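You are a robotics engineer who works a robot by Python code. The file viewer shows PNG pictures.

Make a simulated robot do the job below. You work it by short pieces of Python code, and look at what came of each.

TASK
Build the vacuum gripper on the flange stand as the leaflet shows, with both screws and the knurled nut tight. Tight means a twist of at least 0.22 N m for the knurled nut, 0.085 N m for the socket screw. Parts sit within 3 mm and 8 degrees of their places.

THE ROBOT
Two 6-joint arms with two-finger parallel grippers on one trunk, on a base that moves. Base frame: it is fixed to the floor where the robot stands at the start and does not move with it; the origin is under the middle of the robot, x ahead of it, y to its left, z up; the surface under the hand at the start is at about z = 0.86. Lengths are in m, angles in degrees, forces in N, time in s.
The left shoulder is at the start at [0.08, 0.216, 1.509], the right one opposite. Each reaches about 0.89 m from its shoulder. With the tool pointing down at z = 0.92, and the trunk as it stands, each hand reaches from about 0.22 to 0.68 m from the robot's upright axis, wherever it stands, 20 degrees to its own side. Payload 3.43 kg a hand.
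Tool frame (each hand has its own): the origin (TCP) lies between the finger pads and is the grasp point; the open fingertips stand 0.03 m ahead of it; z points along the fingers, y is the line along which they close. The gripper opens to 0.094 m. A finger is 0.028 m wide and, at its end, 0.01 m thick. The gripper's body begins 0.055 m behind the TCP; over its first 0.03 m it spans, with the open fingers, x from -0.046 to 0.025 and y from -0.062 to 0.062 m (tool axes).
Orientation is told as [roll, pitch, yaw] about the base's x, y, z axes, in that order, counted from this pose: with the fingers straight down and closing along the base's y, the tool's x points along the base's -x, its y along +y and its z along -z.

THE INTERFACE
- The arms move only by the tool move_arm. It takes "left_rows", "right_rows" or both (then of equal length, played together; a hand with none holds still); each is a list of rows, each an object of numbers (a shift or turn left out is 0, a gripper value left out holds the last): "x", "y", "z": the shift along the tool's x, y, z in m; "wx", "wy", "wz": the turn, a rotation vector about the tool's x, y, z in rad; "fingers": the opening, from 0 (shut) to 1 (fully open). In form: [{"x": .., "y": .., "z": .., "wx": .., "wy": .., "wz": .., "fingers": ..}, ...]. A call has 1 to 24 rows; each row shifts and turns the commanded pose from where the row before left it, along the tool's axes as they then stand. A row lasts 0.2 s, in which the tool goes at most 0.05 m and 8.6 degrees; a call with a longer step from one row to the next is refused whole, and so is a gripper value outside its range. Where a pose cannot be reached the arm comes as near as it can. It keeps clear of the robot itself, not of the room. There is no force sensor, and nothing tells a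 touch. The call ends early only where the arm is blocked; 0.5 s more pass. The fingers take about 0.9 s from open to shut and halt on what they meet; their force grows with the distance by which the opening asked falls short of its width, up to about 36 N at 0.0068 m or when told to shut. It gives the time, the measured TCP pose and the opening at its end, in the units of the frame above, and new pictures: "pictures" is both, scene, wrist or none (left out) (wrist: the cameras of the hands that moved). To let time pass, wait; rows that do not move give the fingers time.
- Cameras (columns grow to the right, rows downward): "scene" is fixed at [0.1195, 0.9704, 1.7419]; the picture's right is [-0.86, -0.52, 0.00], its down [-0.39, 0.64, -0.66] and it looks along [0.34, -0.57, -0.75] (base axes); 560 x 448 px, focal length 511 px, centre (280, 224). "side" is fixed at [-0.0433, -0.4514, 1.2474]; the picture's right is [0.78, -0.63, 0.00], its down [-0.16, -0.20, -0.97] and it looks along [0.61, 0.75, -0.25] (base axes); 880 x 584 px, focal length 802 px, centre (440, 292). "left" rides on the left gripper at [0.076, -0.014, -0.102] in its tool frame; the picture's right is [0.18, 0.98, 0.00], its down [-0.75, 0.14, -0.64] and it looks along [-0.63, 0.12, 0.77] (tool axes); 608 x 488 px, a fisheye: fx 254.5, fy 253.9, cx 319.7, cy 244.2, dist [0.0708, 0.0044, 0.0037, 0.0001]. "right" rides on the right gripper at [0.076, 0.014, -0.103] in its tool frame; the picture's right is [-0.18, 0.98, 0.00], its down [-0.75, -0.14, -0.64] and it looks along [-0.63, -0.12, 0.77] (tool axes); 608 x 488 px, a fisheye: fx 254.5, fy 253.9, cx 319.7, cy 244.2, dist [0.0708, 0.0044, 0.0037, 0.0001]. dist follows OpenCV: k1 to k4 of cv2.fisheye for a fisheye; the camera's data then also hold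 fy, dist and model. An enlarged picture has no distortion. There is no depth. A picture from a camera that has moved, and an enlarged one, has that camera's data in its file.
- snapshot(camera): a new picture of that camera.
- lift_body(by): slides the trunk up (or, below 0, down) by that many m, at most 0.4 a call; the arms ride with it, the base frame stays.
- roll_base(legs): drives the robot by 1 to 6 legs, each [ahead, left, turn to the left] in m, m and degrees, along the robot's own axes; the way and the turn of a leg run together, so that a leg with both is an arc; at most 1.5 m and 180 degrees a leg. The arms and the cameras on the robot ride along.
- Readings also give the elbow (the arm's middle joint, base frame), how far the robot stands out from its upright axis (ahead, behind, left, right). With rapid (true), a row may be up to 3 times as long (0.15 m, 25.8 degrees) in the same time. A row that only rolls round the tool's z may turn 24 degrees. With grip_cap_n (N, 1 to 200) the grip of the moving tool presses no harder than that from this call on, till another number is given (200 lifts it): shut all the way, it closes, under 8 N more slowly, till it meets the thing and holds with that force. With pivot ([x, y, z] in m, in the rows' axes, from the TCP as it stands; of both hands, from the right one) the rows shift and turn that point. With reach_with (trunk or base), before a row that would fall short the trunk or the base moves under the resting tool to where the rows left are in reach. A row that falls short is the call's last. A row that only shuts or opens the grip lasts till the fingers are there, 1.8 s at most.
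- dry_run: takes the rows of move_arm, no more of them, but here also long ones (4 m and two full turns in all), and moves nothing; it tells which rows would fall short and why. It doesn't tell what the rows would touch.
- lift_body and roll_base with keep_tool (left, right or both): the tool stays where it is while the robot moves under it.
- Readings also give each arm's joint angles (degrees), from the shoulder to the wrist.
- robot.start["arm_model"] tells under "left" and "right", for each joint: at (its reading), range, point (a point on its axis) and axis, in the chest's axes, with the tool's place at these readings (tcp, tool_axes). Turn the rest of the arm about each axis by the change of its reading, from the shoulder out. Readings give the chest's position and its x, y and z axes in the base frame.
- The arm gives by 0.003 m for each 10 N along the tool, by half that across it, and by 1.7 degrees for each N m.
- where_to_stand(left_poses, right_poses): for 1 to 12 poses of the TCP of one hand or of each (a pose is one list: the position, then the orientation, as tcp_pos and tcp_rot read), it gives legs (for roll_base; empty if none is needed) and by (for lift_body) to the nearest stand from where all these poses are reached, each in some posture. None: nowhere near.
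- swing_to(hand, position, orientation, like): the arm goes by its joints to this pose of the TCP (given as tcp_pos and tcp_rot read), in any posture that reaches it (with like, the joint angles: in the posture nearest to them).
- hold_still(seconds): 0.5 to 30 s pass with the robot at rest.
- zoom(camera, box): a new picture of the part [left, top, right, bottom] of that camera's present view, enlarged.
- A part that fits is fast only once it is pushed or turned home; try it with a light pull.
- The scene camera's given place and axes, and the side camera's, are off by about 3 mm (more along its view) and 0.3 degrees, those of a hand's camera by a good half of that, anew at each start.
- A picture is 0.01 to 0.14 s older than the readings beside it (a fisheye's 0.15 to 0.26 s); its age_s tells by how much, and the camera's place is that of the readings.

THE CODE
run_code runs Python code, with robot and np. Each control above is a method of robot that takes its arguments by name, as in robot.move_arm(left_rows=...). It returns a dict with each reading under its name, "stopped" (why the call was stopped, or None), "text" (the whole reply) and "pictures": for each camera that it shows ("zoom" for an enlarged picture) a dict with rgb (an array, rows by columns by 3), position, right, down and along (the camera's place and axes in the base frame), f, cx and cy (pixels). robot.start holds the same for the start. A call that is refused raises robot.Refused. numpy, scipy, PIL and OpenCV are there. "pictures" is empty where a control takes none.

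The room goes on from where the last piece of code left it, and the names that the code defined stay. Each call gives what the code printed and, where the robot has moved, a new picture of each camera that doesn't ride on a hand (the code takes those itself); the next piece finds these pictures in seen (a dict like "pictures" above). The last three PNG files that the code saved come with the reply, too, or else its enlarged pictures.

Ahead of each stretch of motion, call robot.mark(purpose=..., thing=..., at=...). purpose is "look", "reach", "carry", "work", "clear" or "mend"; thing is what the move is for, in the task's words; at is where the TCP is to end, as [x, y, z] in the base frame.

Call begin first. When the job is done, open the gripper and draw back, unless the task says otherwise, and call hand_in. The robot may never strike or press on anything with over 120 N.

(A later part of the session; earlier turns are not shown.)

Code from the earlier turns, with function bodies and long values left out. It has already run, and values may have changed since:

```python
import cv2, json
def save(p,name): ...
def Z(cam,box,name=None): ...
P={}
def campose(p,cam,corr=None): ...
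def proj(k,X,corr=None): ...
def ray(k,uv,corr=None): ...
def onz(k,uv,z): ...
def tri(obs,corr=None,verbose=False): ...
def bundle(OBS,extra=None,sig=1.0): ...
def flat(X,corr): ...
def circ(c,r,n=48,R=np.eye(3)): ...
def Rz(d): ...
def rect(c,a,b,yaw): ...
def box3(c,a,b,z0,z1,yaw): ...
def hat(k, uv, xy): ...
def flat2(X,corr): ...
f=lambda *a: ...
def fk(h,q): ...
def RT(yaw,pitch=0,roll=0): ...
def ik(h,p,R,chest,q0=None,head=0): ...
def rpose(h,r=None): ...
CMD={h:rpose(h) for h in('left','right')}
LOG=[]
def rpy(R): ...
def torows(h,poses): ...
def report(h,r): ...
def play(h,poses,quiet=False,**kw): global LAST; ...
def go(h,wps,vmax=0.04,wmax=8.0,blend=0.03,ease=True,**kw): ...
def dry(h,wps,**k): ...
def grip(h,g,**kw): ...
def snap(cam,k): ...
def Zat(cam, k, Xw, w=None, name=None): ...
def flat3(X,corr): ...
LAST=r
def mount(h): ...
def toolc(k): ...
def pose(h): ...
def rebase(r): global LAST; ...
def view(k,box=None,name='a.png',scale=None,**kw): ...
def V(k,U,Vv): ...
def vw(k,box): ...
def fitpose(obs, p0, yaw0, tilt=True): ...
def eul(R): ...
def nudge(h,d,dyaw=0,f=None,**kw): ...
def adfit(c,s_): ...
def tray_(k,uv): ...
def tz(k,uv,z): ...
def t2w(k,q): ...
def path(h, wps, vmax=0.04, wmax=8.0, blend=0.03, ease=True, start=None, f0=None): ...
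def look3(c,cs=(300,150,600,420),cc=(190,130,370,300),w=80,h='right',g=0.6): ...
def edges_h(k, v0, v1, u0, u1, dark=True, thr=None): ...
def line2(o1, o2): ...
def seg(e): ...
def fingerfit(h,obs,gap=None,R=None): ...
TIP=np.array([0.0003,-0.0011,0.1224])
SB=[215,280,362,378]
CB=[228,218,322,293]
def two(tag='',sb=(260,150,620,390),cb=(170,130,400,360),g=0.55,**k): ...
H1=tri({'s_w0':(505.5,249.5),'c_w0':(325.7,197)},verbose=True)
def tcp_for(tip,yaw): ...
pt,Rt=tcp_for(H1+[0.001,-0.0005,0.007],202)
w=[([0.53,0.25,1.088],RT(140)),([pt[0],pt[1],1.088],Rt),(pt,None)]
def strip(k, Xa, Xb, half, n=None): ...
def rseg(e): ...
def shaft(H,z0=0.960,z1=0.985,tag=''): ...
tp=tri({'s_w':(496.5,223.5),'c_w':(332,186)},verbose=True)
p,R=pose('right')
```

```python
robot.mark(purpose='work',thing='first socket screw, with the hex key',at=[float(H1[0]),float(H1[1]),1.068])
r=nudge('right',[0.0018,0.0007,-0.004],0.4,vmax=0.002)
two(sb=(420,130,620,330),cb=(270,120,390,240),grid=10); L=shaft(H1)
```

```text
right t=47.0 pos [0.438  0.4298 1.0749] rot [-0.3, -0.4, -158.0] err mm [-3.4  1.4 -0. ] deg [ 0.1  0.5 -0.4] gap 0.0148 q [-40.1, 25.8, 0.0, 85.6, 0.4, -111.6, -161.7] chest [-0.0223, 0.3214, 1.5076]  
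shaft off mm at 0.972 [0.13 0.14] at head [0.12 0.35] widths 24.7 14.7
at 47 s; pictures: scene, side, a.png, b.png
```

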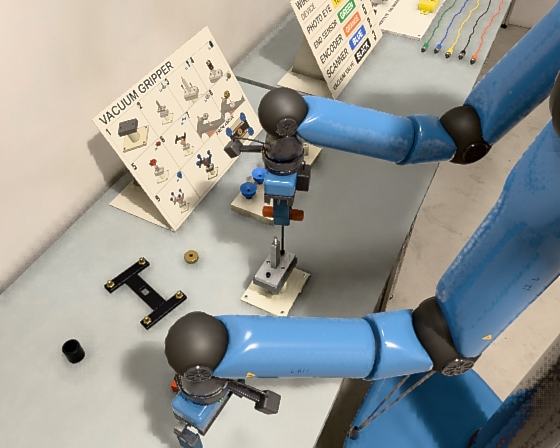

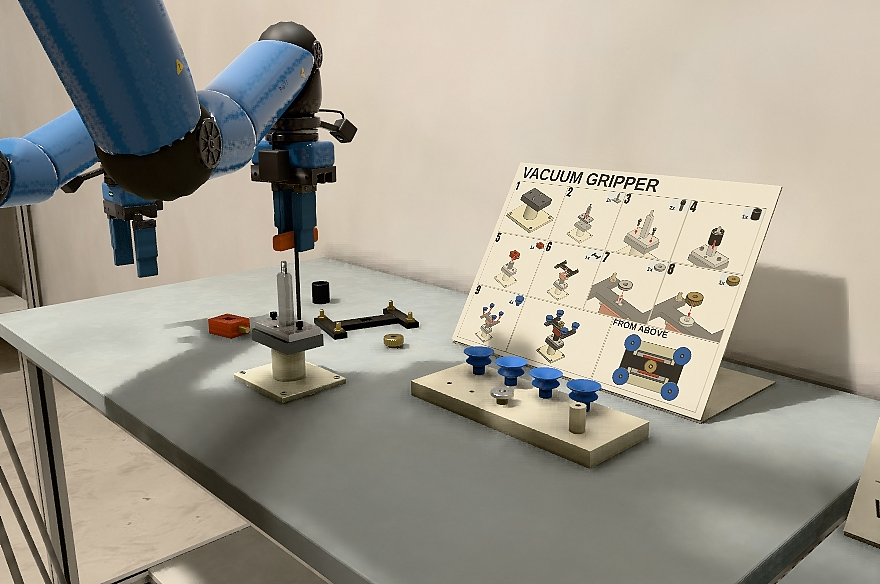

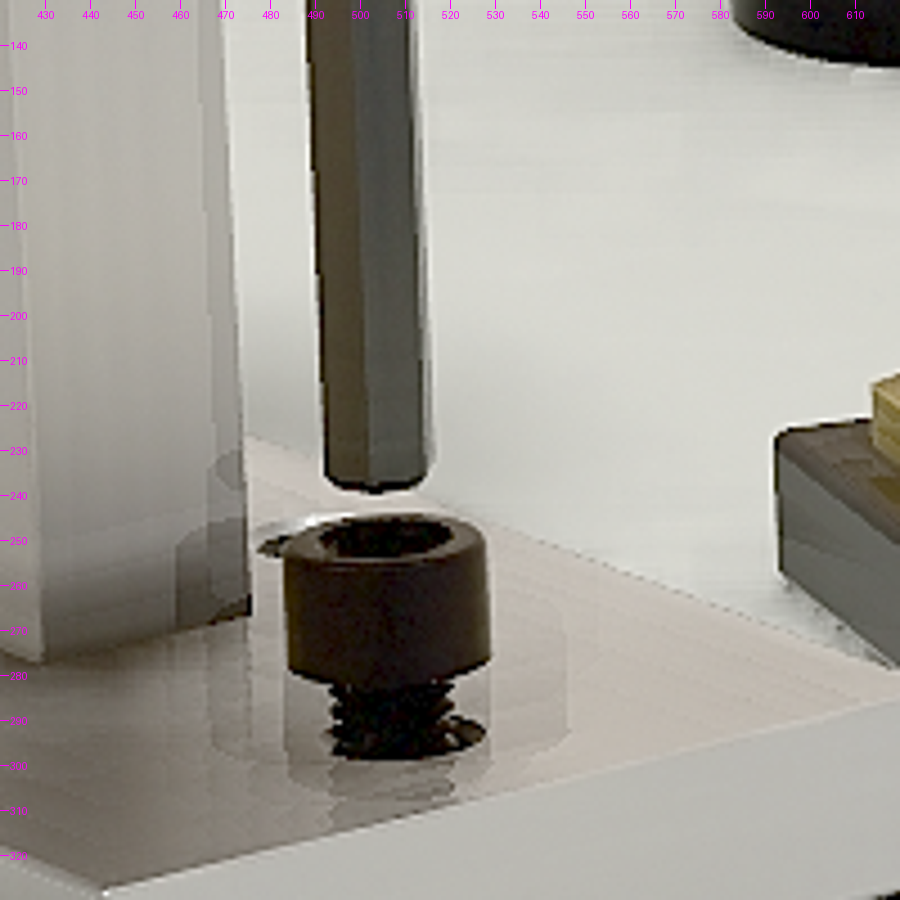

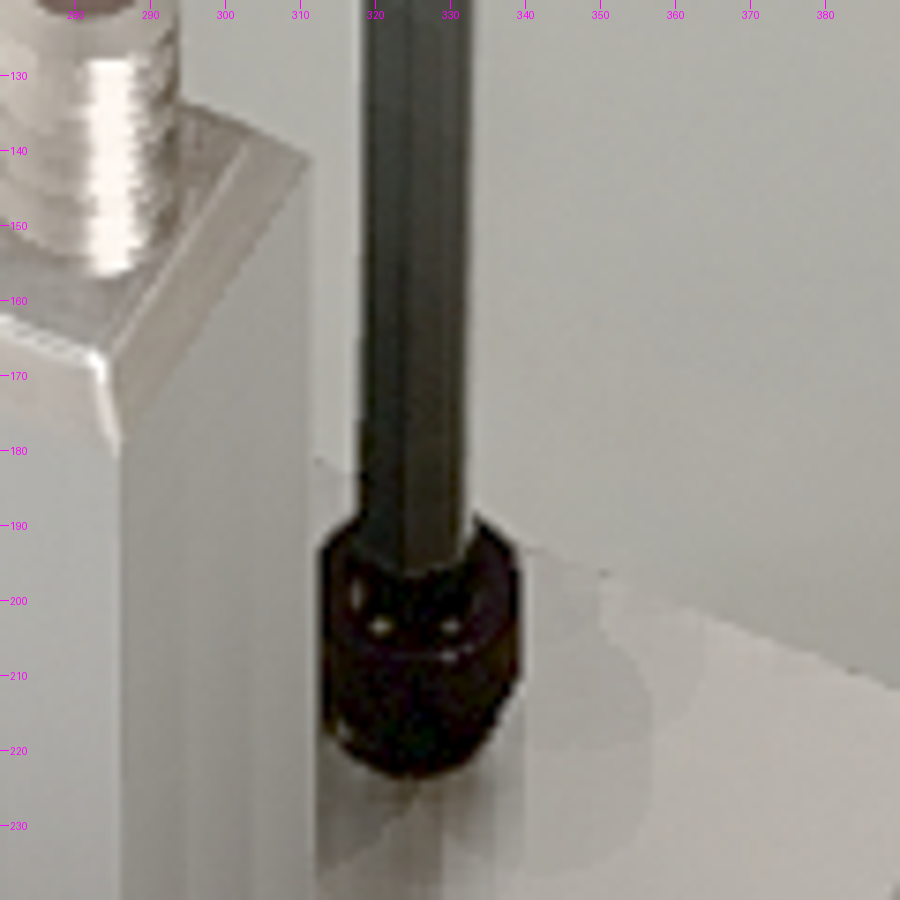

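```python
HB=[215,195,362,293]
def handle_z(k,H):
    # height of the orange handle's lowest outline, by its centroid row
    im=P[k]['rgb'].astype(int); m=(im[...,0]>70)&(im[...,0]>1.6*im[...,1])&(im[...,0]>3*im[...,2])
    vv,uu=np.nonzero(m); return m.sum(),uu.mean(),vv.mean()
def shift(k1,k2,box):
    l,t,r_,b=box; a_=P[k1]['rgb'][t:b,l:r_].astype(np.float32); s=cv2.matchTemplate(P[k2]['rgb'].astype(np.float32),a_,cv2.TM_CCOEFF_NORMED)
    _,mx,_,(x,y)=cv2.minMaxLoc(s); dx=dy=0
    if 0<x<s.shape[1]-1: dx=.5*(s[y,x-1]-s[y,x+1])/(s[y,x-1]-2*s[y,x]+s[y,x+1])
    if 0<y<s.shape[0]-1: dy=.5*(s[y-1,x]-s[y+1,x])/(s[y-1,x]-2*s[y,x]+s[y+1,x])
    return x+dx-l,y+dy-t,mx
P['s_h0']=Z('side',HB)
r=nudge('right',[0,0,-0.0075],vmax=0.002)
P['s_h1']=Z('side',HB); print(handle_z('s_h0',H1),handle_z('s_h1',H1),shift('s_h0','s_h1',(320,180,460,340)))
two(sb=(420,130,620,330),cb=(270,120,390,240),grid=10); L=shaft(H1); view('s_h1',None,'c.png',grid=50)
```

```text
right t=48.2 pos [0.4383 0.4281 1.0682] rot [-0.3, -0.3, -158.0] err mm [-3.1 -0.3  0.8] deg [ 0.2  0.4 -0.4] gap 0.0148 q [-40.0, 25.5, 0.0, 84.9, 0.4, -110.5, -161.8] chest [-0.0225, 0.3205, 1.5084]  
(np.int64(12351), np.float64(433.1112460529512), np.float64(276.90721399077)) (np.int64(12299), np.float64(434.2199365802098), np.float64(307.76331409057644)) (np.float32(1.8048401), np.float32(31.093475), 0.9946402907371521)
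shaft off mm at 0.972 [ 0.23 -0.01] at head [0.25 0.21] widths 24.6 14.8
at 48 s; pictures: scene, side, a.png, b.png, c.png
```

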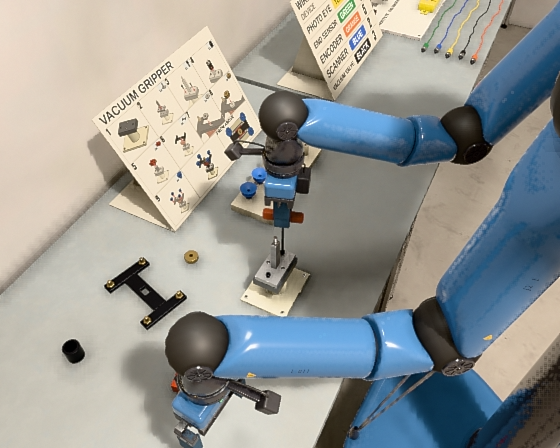

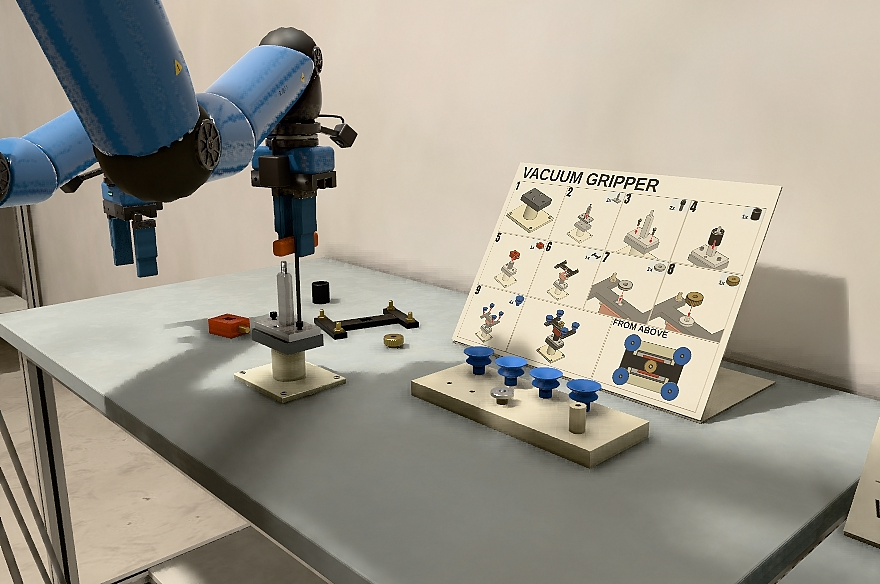

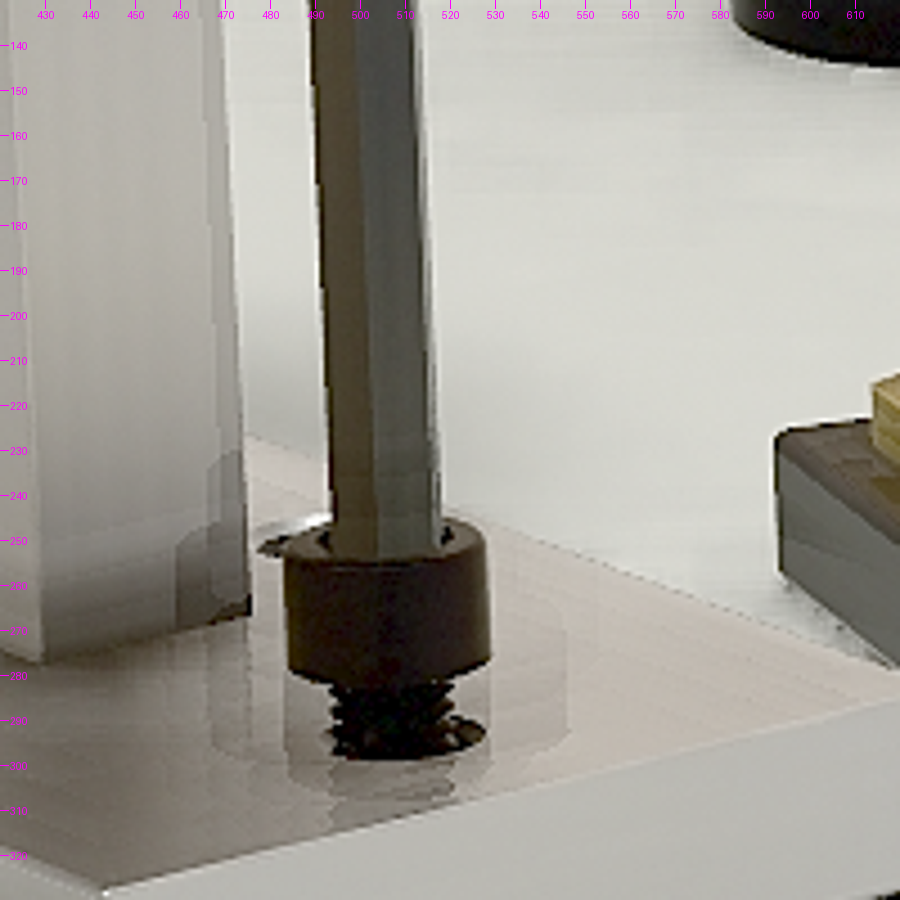

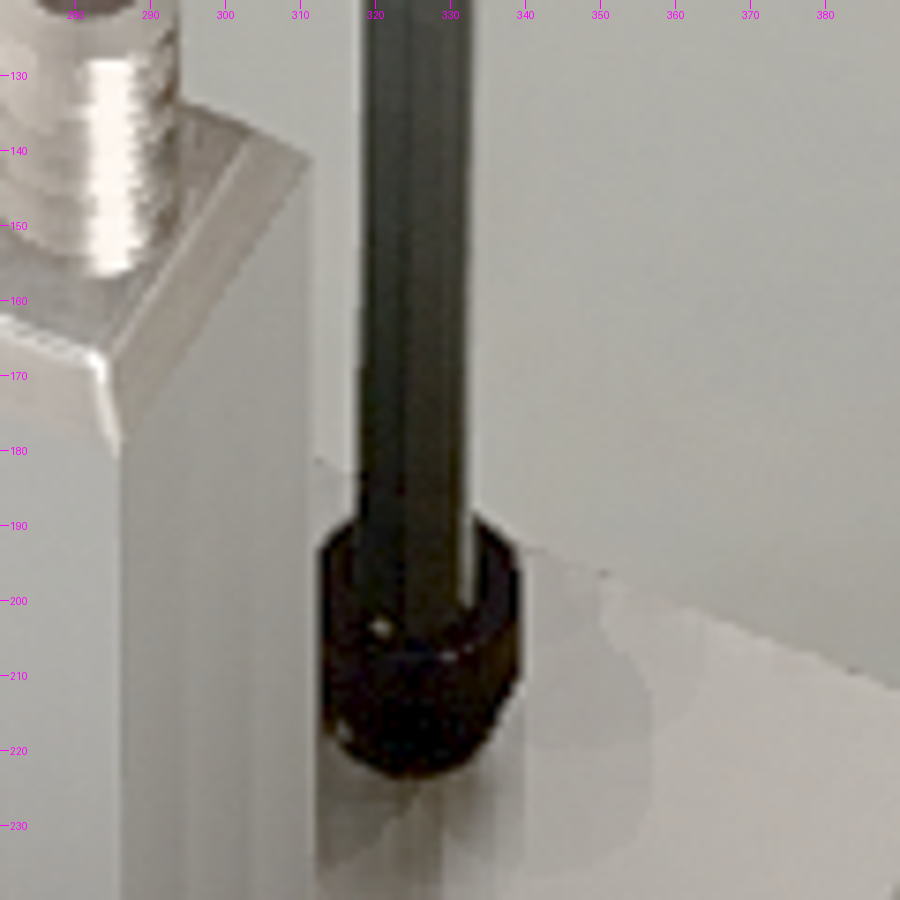

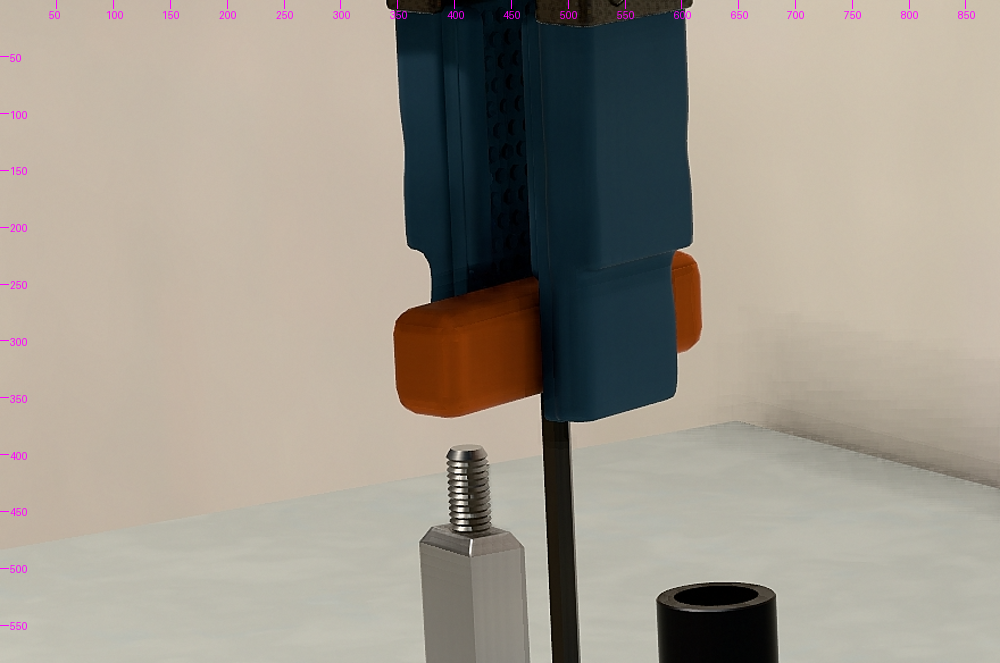

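```python
YAW={'right':rpy(CMD['right'][1])[2]%360,'left':0.}; print(YAW)
def roll(h,deg,piv,pre=None,post=None,step=23.0,quiet=False,**kw):
    # clockwise (seen from above) by deg about the upright line through piv (tool axes); pre/post: lists of shifts along the tool's z
    global LAST
    n=int(np.ceil(abs(deg)/step+0.9)) if abs(deg)>step else max(1,int(np.ceil(abs(deg)/step)))
    w=np.ones(n)
    if n>2: w[0]=w[-1]=.55
    rows=[{'z':float(z)} for z in (pre or [])]+[{'wz':float(np.radians(deg*x/w.sum()))} for x in w]+[{'z':float(z)} for z in (post or [])]
    r=robot.move_arm(**{h+'_rows':rows},pivot=[float(v) for v in piv],**kw); LAST=r
    p,R=CMD[h]; c=p+R@np.array(piv)+R[:,2]*(sum(pre or [])+sum(post or [])); R2=R@Rz(deg); CMD[h]=(c-R2@np.array(piv),R2); YAW[h]-=deg
    LOG.append((h,CMD[h],r))
    if not quiet or r['stopped']: report(h,r)
    if r['stopped']: print(r['text']); raise RuntimeError('stopped')
    return r
TIP=np.array([0.0001,-0.0009,0.1224])
r=roll('right',328,TIP,pre=[0.002])
two(sb=(420,130,620,330),cb=(270,120,390,240),grid=10); L=shaft(H1); P['s_h2']=Z('side',HB); view('s_h2',None,'c.png',grid=50)
```

```text
{'right': np.float64(202.4), 'left': 0.0}
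right t=52.1 pos [0.4406 0.4283 1.068 ] rot [-0.6, -0.2, -125.7] err mm [-1.2 -0.4  2.6] deg [ 0.2  0.6 -0.1] gap 0.0148 q [-39.9, 25.8, 0.0, 84.3, 0.6, -110.4, 165.9] chest [-0.0228, 0.3205, 1.5083]  
shaft off mm at 0.972 [ 0.31 -0.26] at head [ 0.1  -0.04] widths 25.9 16.7
at 52 s; pictures: scene, side, a.png, b.png, c.png
```

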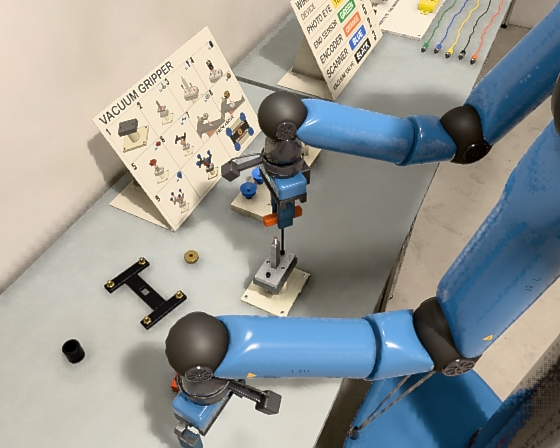

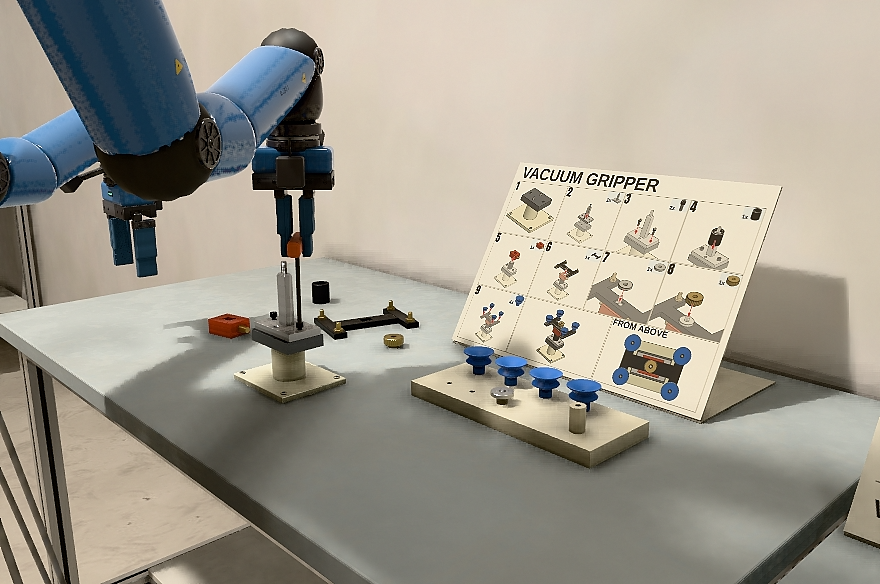

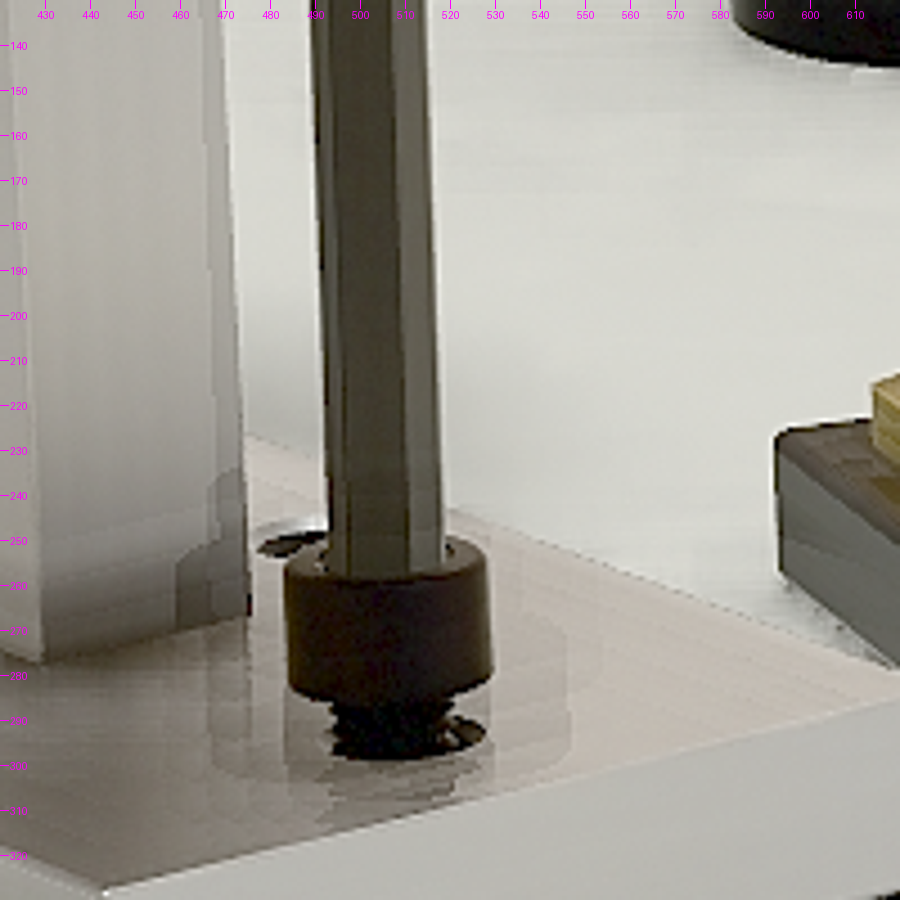

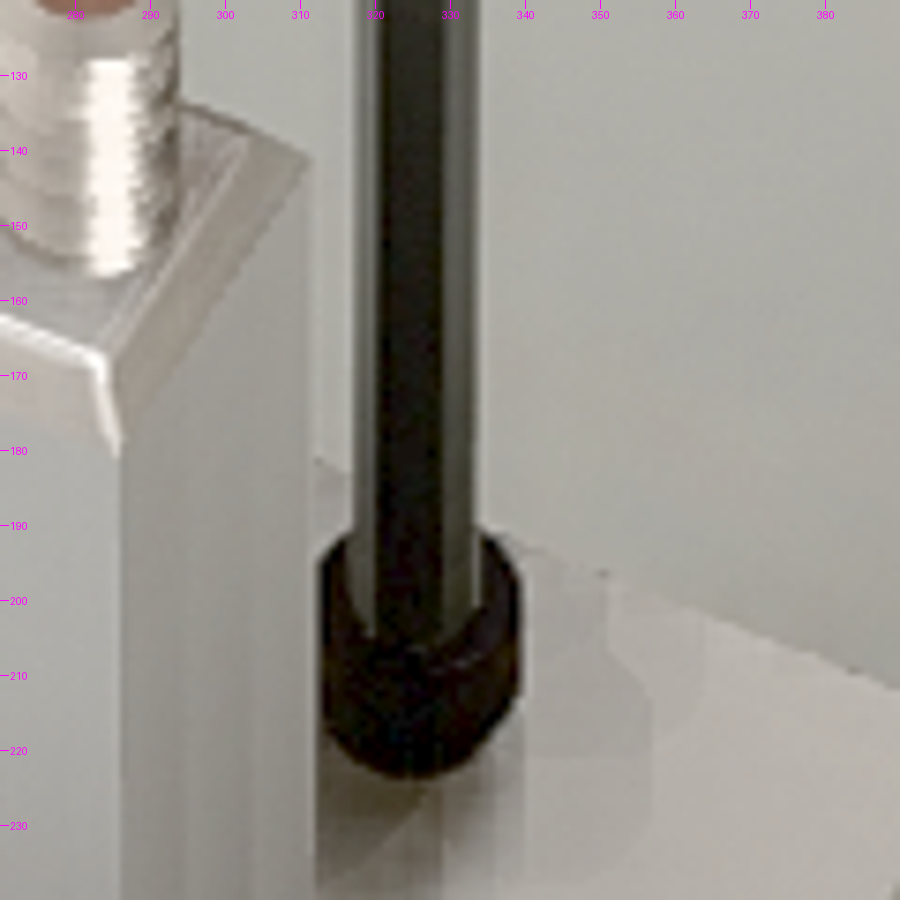

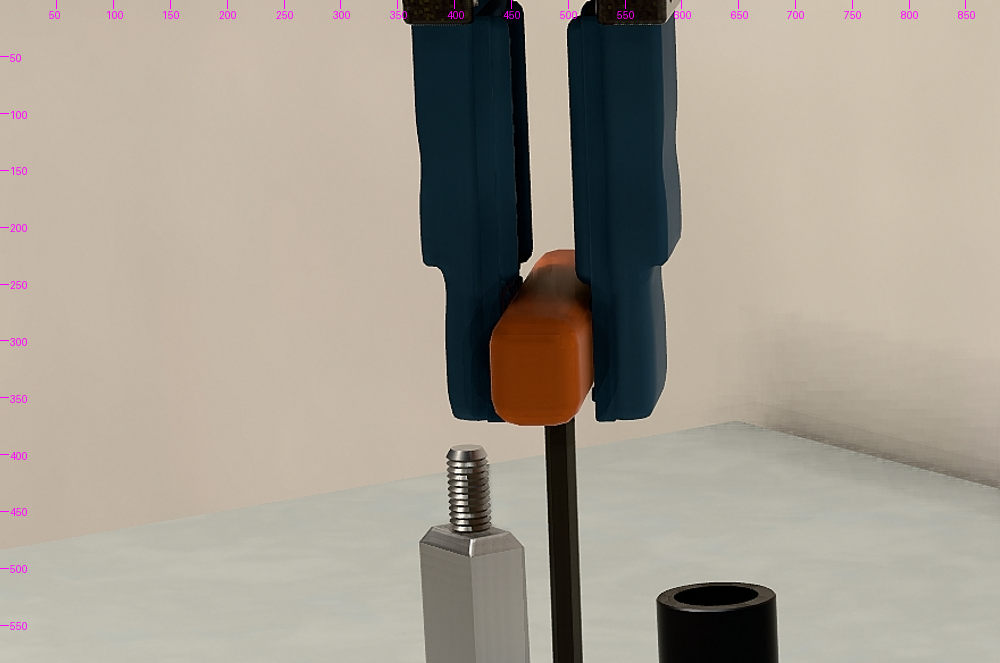

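```python
def headz(k,H,ref='s_w0',H0=None):
    # how far the head has gone down: match its two lower corners with the first picture
    u,v=proj(ref,H); box=(int(u-27),int(v+12),int(u+27),int(v+27))
    l,t,r_,b=box; best=[]
    A=P[ref]['rgb'].astype(float).mean(2); B=P[k]['rgb'].astype(float).mean(2)
    def low(I,uu):
        col=I[int(v+8):int(v+70),uu]; i=np.argmax(col>60); return int(v+8)+i-1+(60-col[i-1])/(col[i]-col[i-1])
    d=np.mean([low(B,uu)-low(A,uu) for uu in (int(u-17),int(u-16),int(u-15),int(u+19),int(u+20))])
    sc=proj(ref,H-[0,0,.001])[1]-v
    return d/sc
print('down mm',headz('s_w',H1))
r=roll('right',-303,TIP,pre=[-0.004,-0.0045])
two(sb=(420,130,620,330),cb=(270,120,390,240),grid=10); L=shaft(H1); print('down mm',headz('s_w',H1))
```

```text
down mm 0.9808275608728645
right t=56.0 pos [0.4388 0.4272 1.0739] rot [-0.5, -0.2, 177.2] err mm [-2.2 -1.2 -0. ] deg [ 0.5  0.2 -0.2] gap 0.0148 q [-40.0, 25.5, 0.0, 86.0, 0.5, -111.3, -136.9] chest [-0.0225, 0.3204, 1.5088]  
shaft off mm at 0.972 [ 0.35 -0.77] at head [ 0.46 -0.56] widths 26.0 16.4
down mm 0.9226191078625889
at 56 s; pictures: scene, side, a.png, b.png
```

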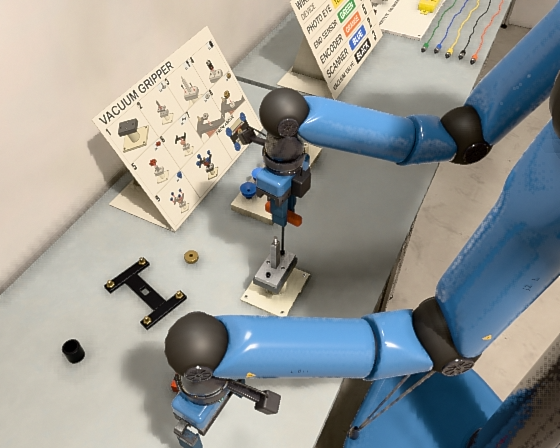

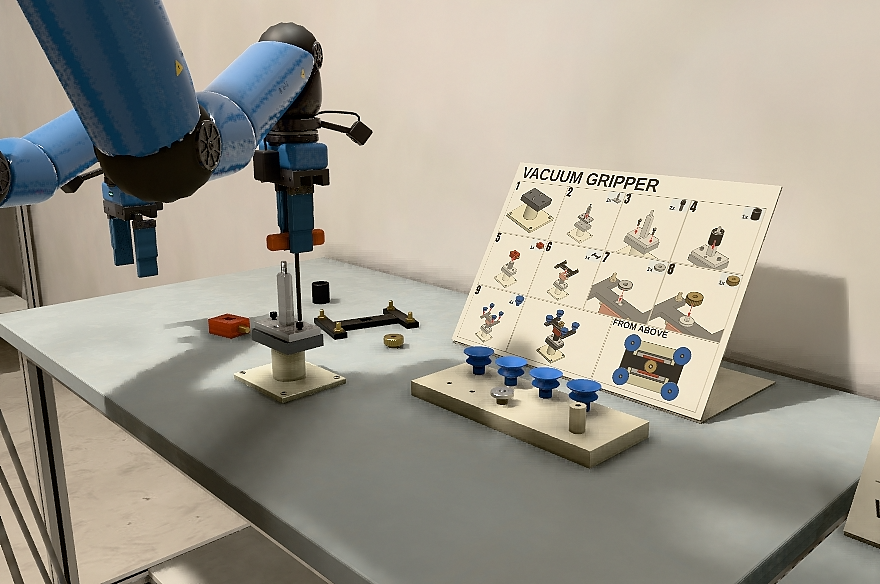

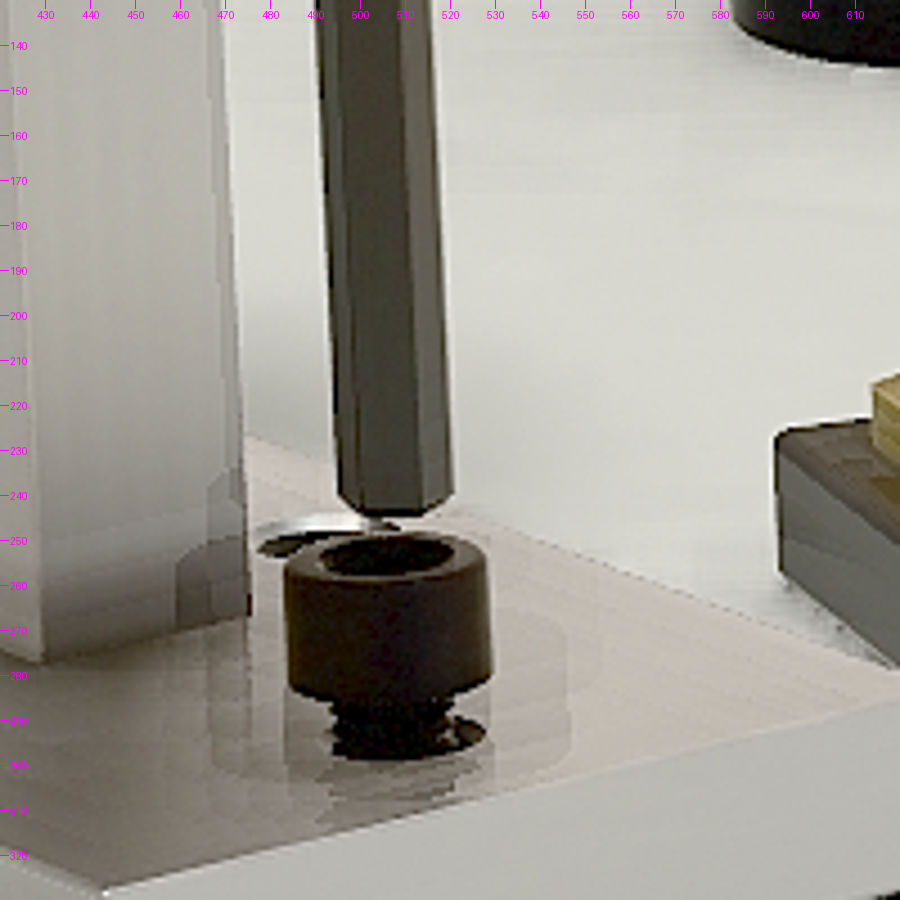

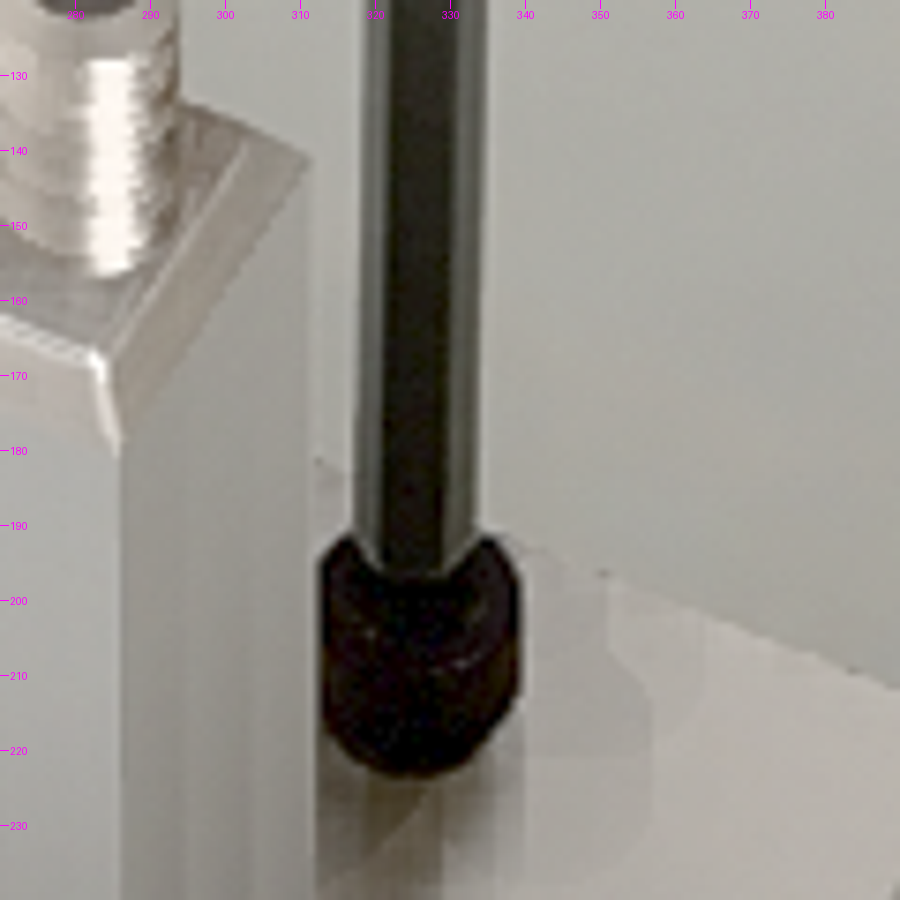

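```python
def enter(H,L,depth,gain=0.7):
    off=(L(H[2])-H)[:2]; p,R=CMD['right']; d=np.r_[-gain*off,0]
    P['s_h0']=Z('side',HB)
    go('right',[(p+d+[0,0,-0.0015],None),(p+d+[0,0,-depth],None)],vmax=0.003,blend=0.001,quiet=True)
    P['s_h1']=Z('side',HB); dz=(handle_z('s_h1',H)[2]-handle_z('s_h0',H)[2])/(4.67 if H[1]<.46 else 4.4)
    print('key went down %.1f mm of %.1f'%(dz,depth*1000)); return dz
dz=enter(H1,L,0.0087)
if dz>5.3:
    r=roll('right',303,TIP)
two(sb=(420,130,620,330),cb=(270,120,390,240),grid=10); L=shaft(H1); print('down mm',headz('s_w',H1))
```

```text
key went down 6.2 mm of 8.7
right t=60.3 pos [0.4379 0.4294 1.0675] rot [-0.1, 0.0, -125.4] err mm [-3.6  0.3  2.3] deg [0.1 0.1 0.2] gap 0.0148 q [-40.2, 25.4, 0.0, 84.7, 0.1, -110.1, 165.9] chest [-0.0225, 0.3204, 1.5085]  
shaft off mm at 0.972 [ 0.05 -0.18] at head [0.09 0.02] widths 25.9 16.2
down mm 1.8224396913542888
at 60 s; pictures: scene, side, a.png, b.png
```

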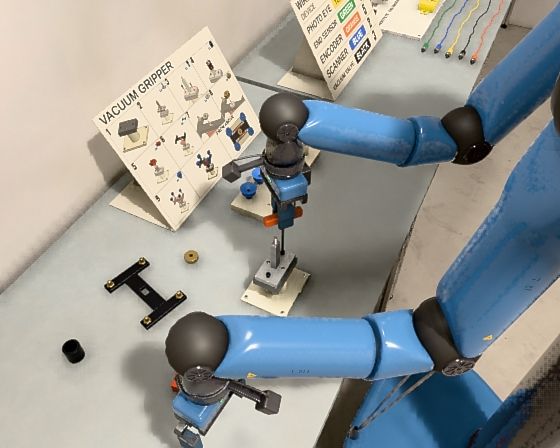

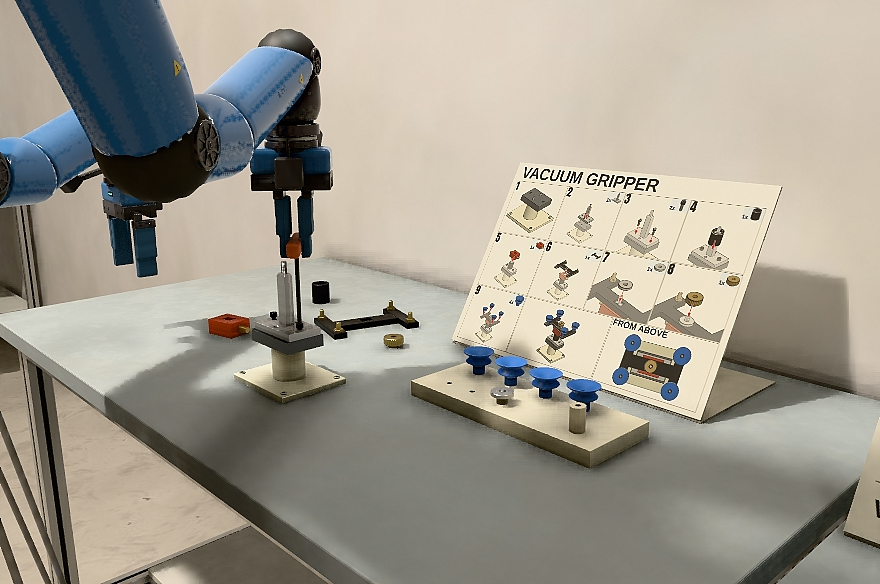

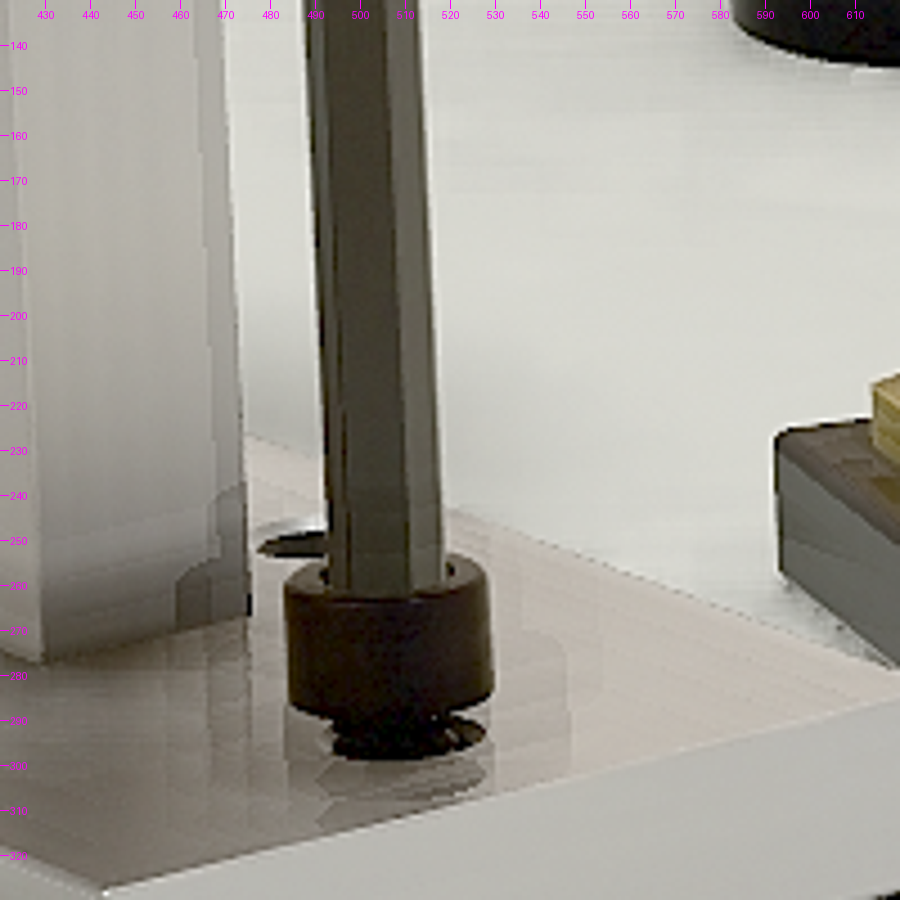

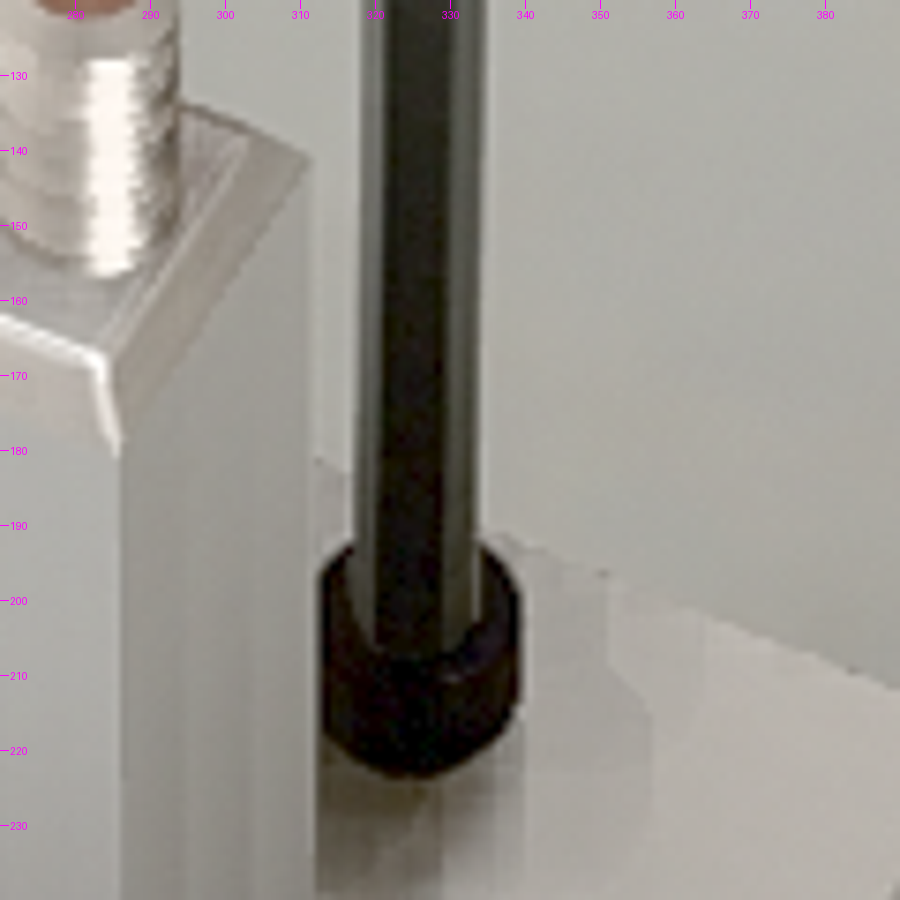

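```python
def grab(): P['s_w']=Z('side',SB); P['c_w']=Z('scene',CB)
def cycle(H,turn=303,back=303,lift=0.0078,depth=0.00865,need=5.0):
    roll('right',-back,TIP,pre=[-lift/2,-lift/2],quiet=True); grab(); L=shaft(H)
    assert np.linalg.norm((L(H[2])-H)[:2])<0.0025
    dz=enter(H,L,depth); assert dz>need
    if turn: roll('right',turn,TIP); grab(); print('down mm',headz('s_w',H))
H1b=H1+[0.0001,0,0]
for i in range(2): cycle(H1b)
two(sb=(420,130,620,330),cb=(270,120,390,240),grid=10)
```

```text
shaft off mm at 0.972 [ 0.28 -0.17] at head [ 0.42 -0.04] widths 26.0 16.3
key went down 6.2 mm of 8.7
right t=68.4 pos [0.4392 0.4293 1.0667] rot [-0.1, -0.4, -125.3] err mm [-2.   0.2  2.3] deg [-0.3  0.3  0.3] gap 0.0148 q [-40.2, 25.7, 0.0, 84.0, 0.1, -110.1, 165.7] chest [-0.0225, 0.3198, 1.5086]  
down mm -5.708213591600869
shaft off mm at 0.972 [0.54 0.15] at head [0.71 0.26] widths 26.0 16.4
key went down 6.2 mm of 8.7
right t=76.6 pos [0.4399 0.4302 1.0645] rot [0.0, -0.2, -125.6] err mm [-0.8  1.3  1. ] deg [-0.2  0.1  0. ] gap 0.0148 q [-40.2, 25.5, 0.0, 84.2, 0.1, -110.0, 166.0] chest [-0.0242, 0.3202, 1.5074]  
down mm -3.4435065865152823
at 77 s; pictures: scene, side, a.png, b.png
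```

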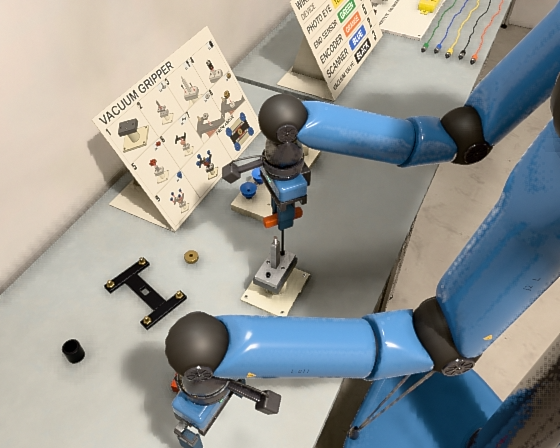

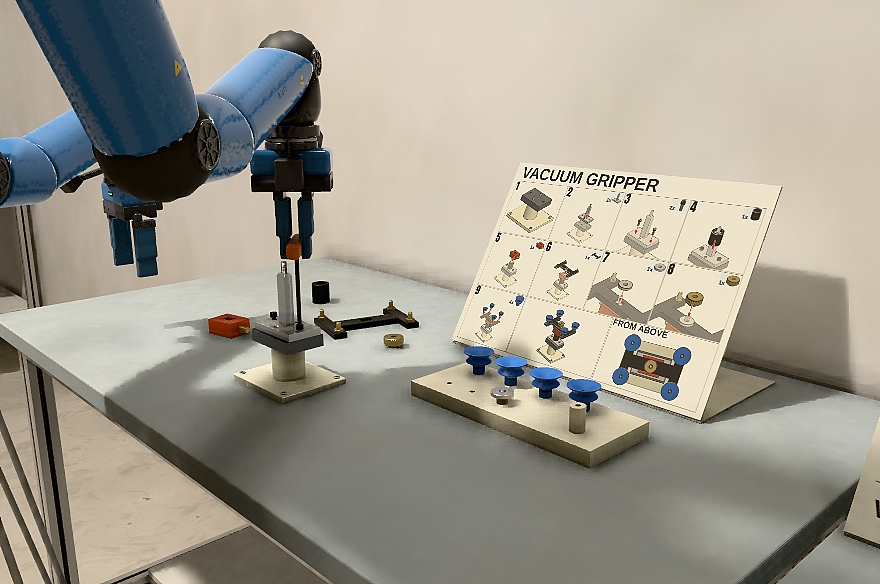

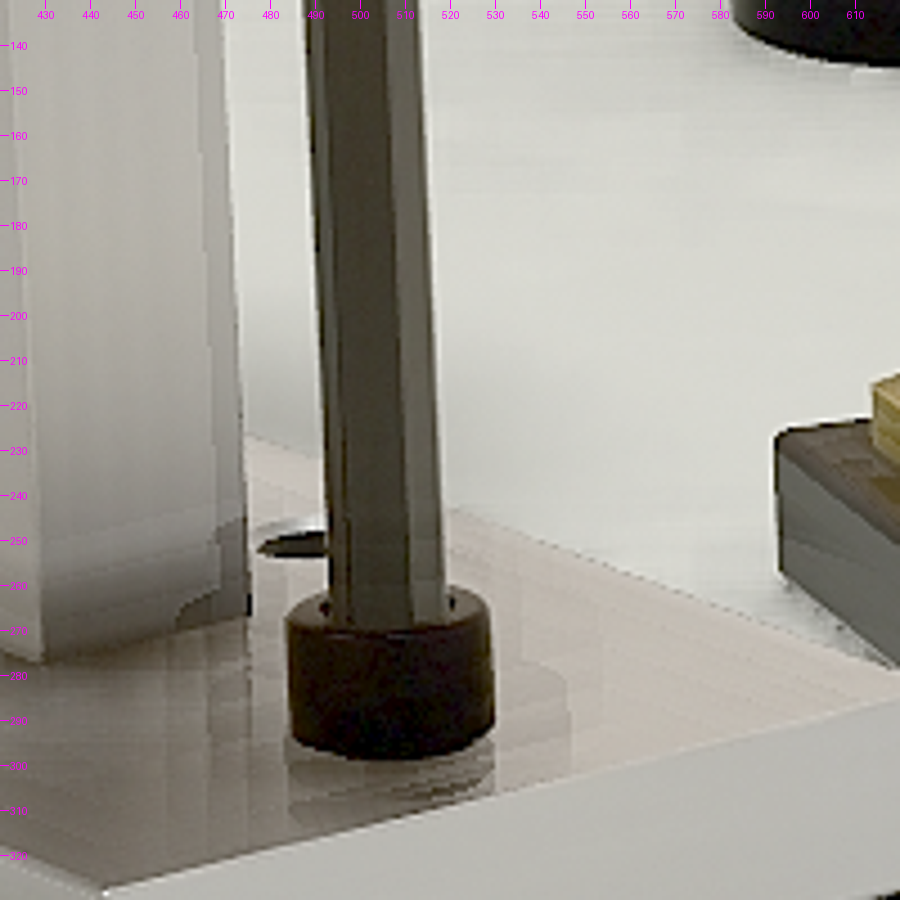

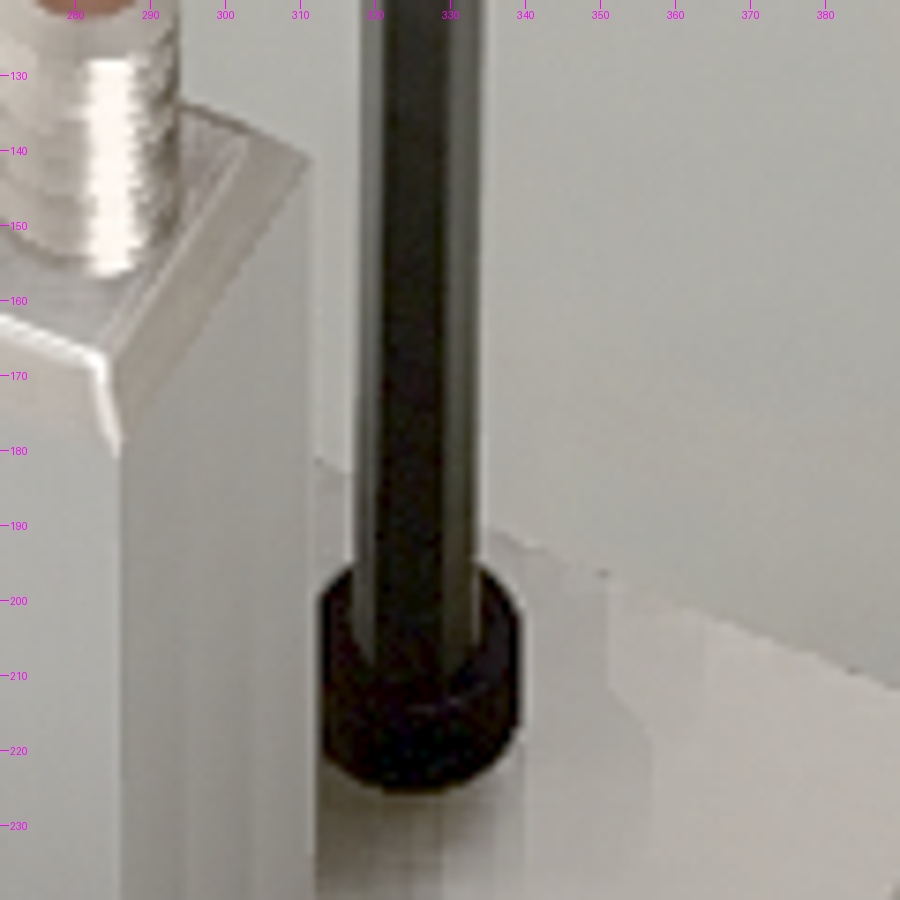

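```python
cycle(H1b,turn=0)
def status(tag=''):
    r=LAST; e=(r['right_tcp_rot'][2]-YAW['right']+180)%360-180; q=r['right_joint angles']
    print(tag,'yaw %.0f lag %.1f jointlag %.1f gap %.4f z %.4f'%(YAW['right'],e,-(q[0]+q[6])-YAW['right'],r['right_finger_gap'],r['right_tcp_pos'][2])); return r['right_finger_gap']
roll('right',110,TIP,quiet=True,grip_cap_n=12); g0=status()
for i in range(12):
    if g0>0.0175: break
    roll('right',12,TIP,quiet=True); g=status()
    if g>g0+0.0008: break
two(sb=(420,130,620,330),cb=(270,120,390,240),grid=10); P['s_h2']=Z('side',HB); view('s_h2',None,'c.png',grid=50)
```

```text
shaft off mm at 0.972 [-0.24 -0.36] at head [-0.19 -0.28] widths 26.0 16.2
key went down 5.3 mm of 8.7
 yaw 67 lag -0.1 jointlag -0.3 gap 0.0155 z 1.0638
 yaw 55 lag -0.2 jointlag -0.4 gap 0.0155 z 1.0638
 yaw 43 lag -0.1 jointlag -0.1 gap 0.0155 z 1.0651
 yaw 31 lag -0.1 jointlag -0.1 gap 0.0155 z 1.0651
 yaw 19 lag 0.1 jointlag -0.2 gap 0.0155 z 1.0637
 yaw 7 lag -0.1 jointlag -0.4 gap 0.0155 z 1.0637
 yaw -5 lag 0.0 jointlag -0.2 gap 0.0155 z 1.0651
 yaw -17 lag -0.1 jointlag -0.3 gap 0.0155 z 1.0650
 yaw -29 lag 0.1 jointlag -0.1 gap 0.0155 z 1.0642
 yaw -41 lag -0.2 jointlag -0.4 gap 0.0155 z 1.0642
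 yaw -53 lag -0.1 jointlag -0.4 gap 0.0155 z 1.0642
 yaw -65 lag 0.1 jointlag -0.1 gap 0.0155 z 1.0641
 yaw -77 lag -0.1 jointlag -0.3 gap 0.0155 z 1.0640
at 90 s; pictures: scene, side, a.png, b.png, c.png
```

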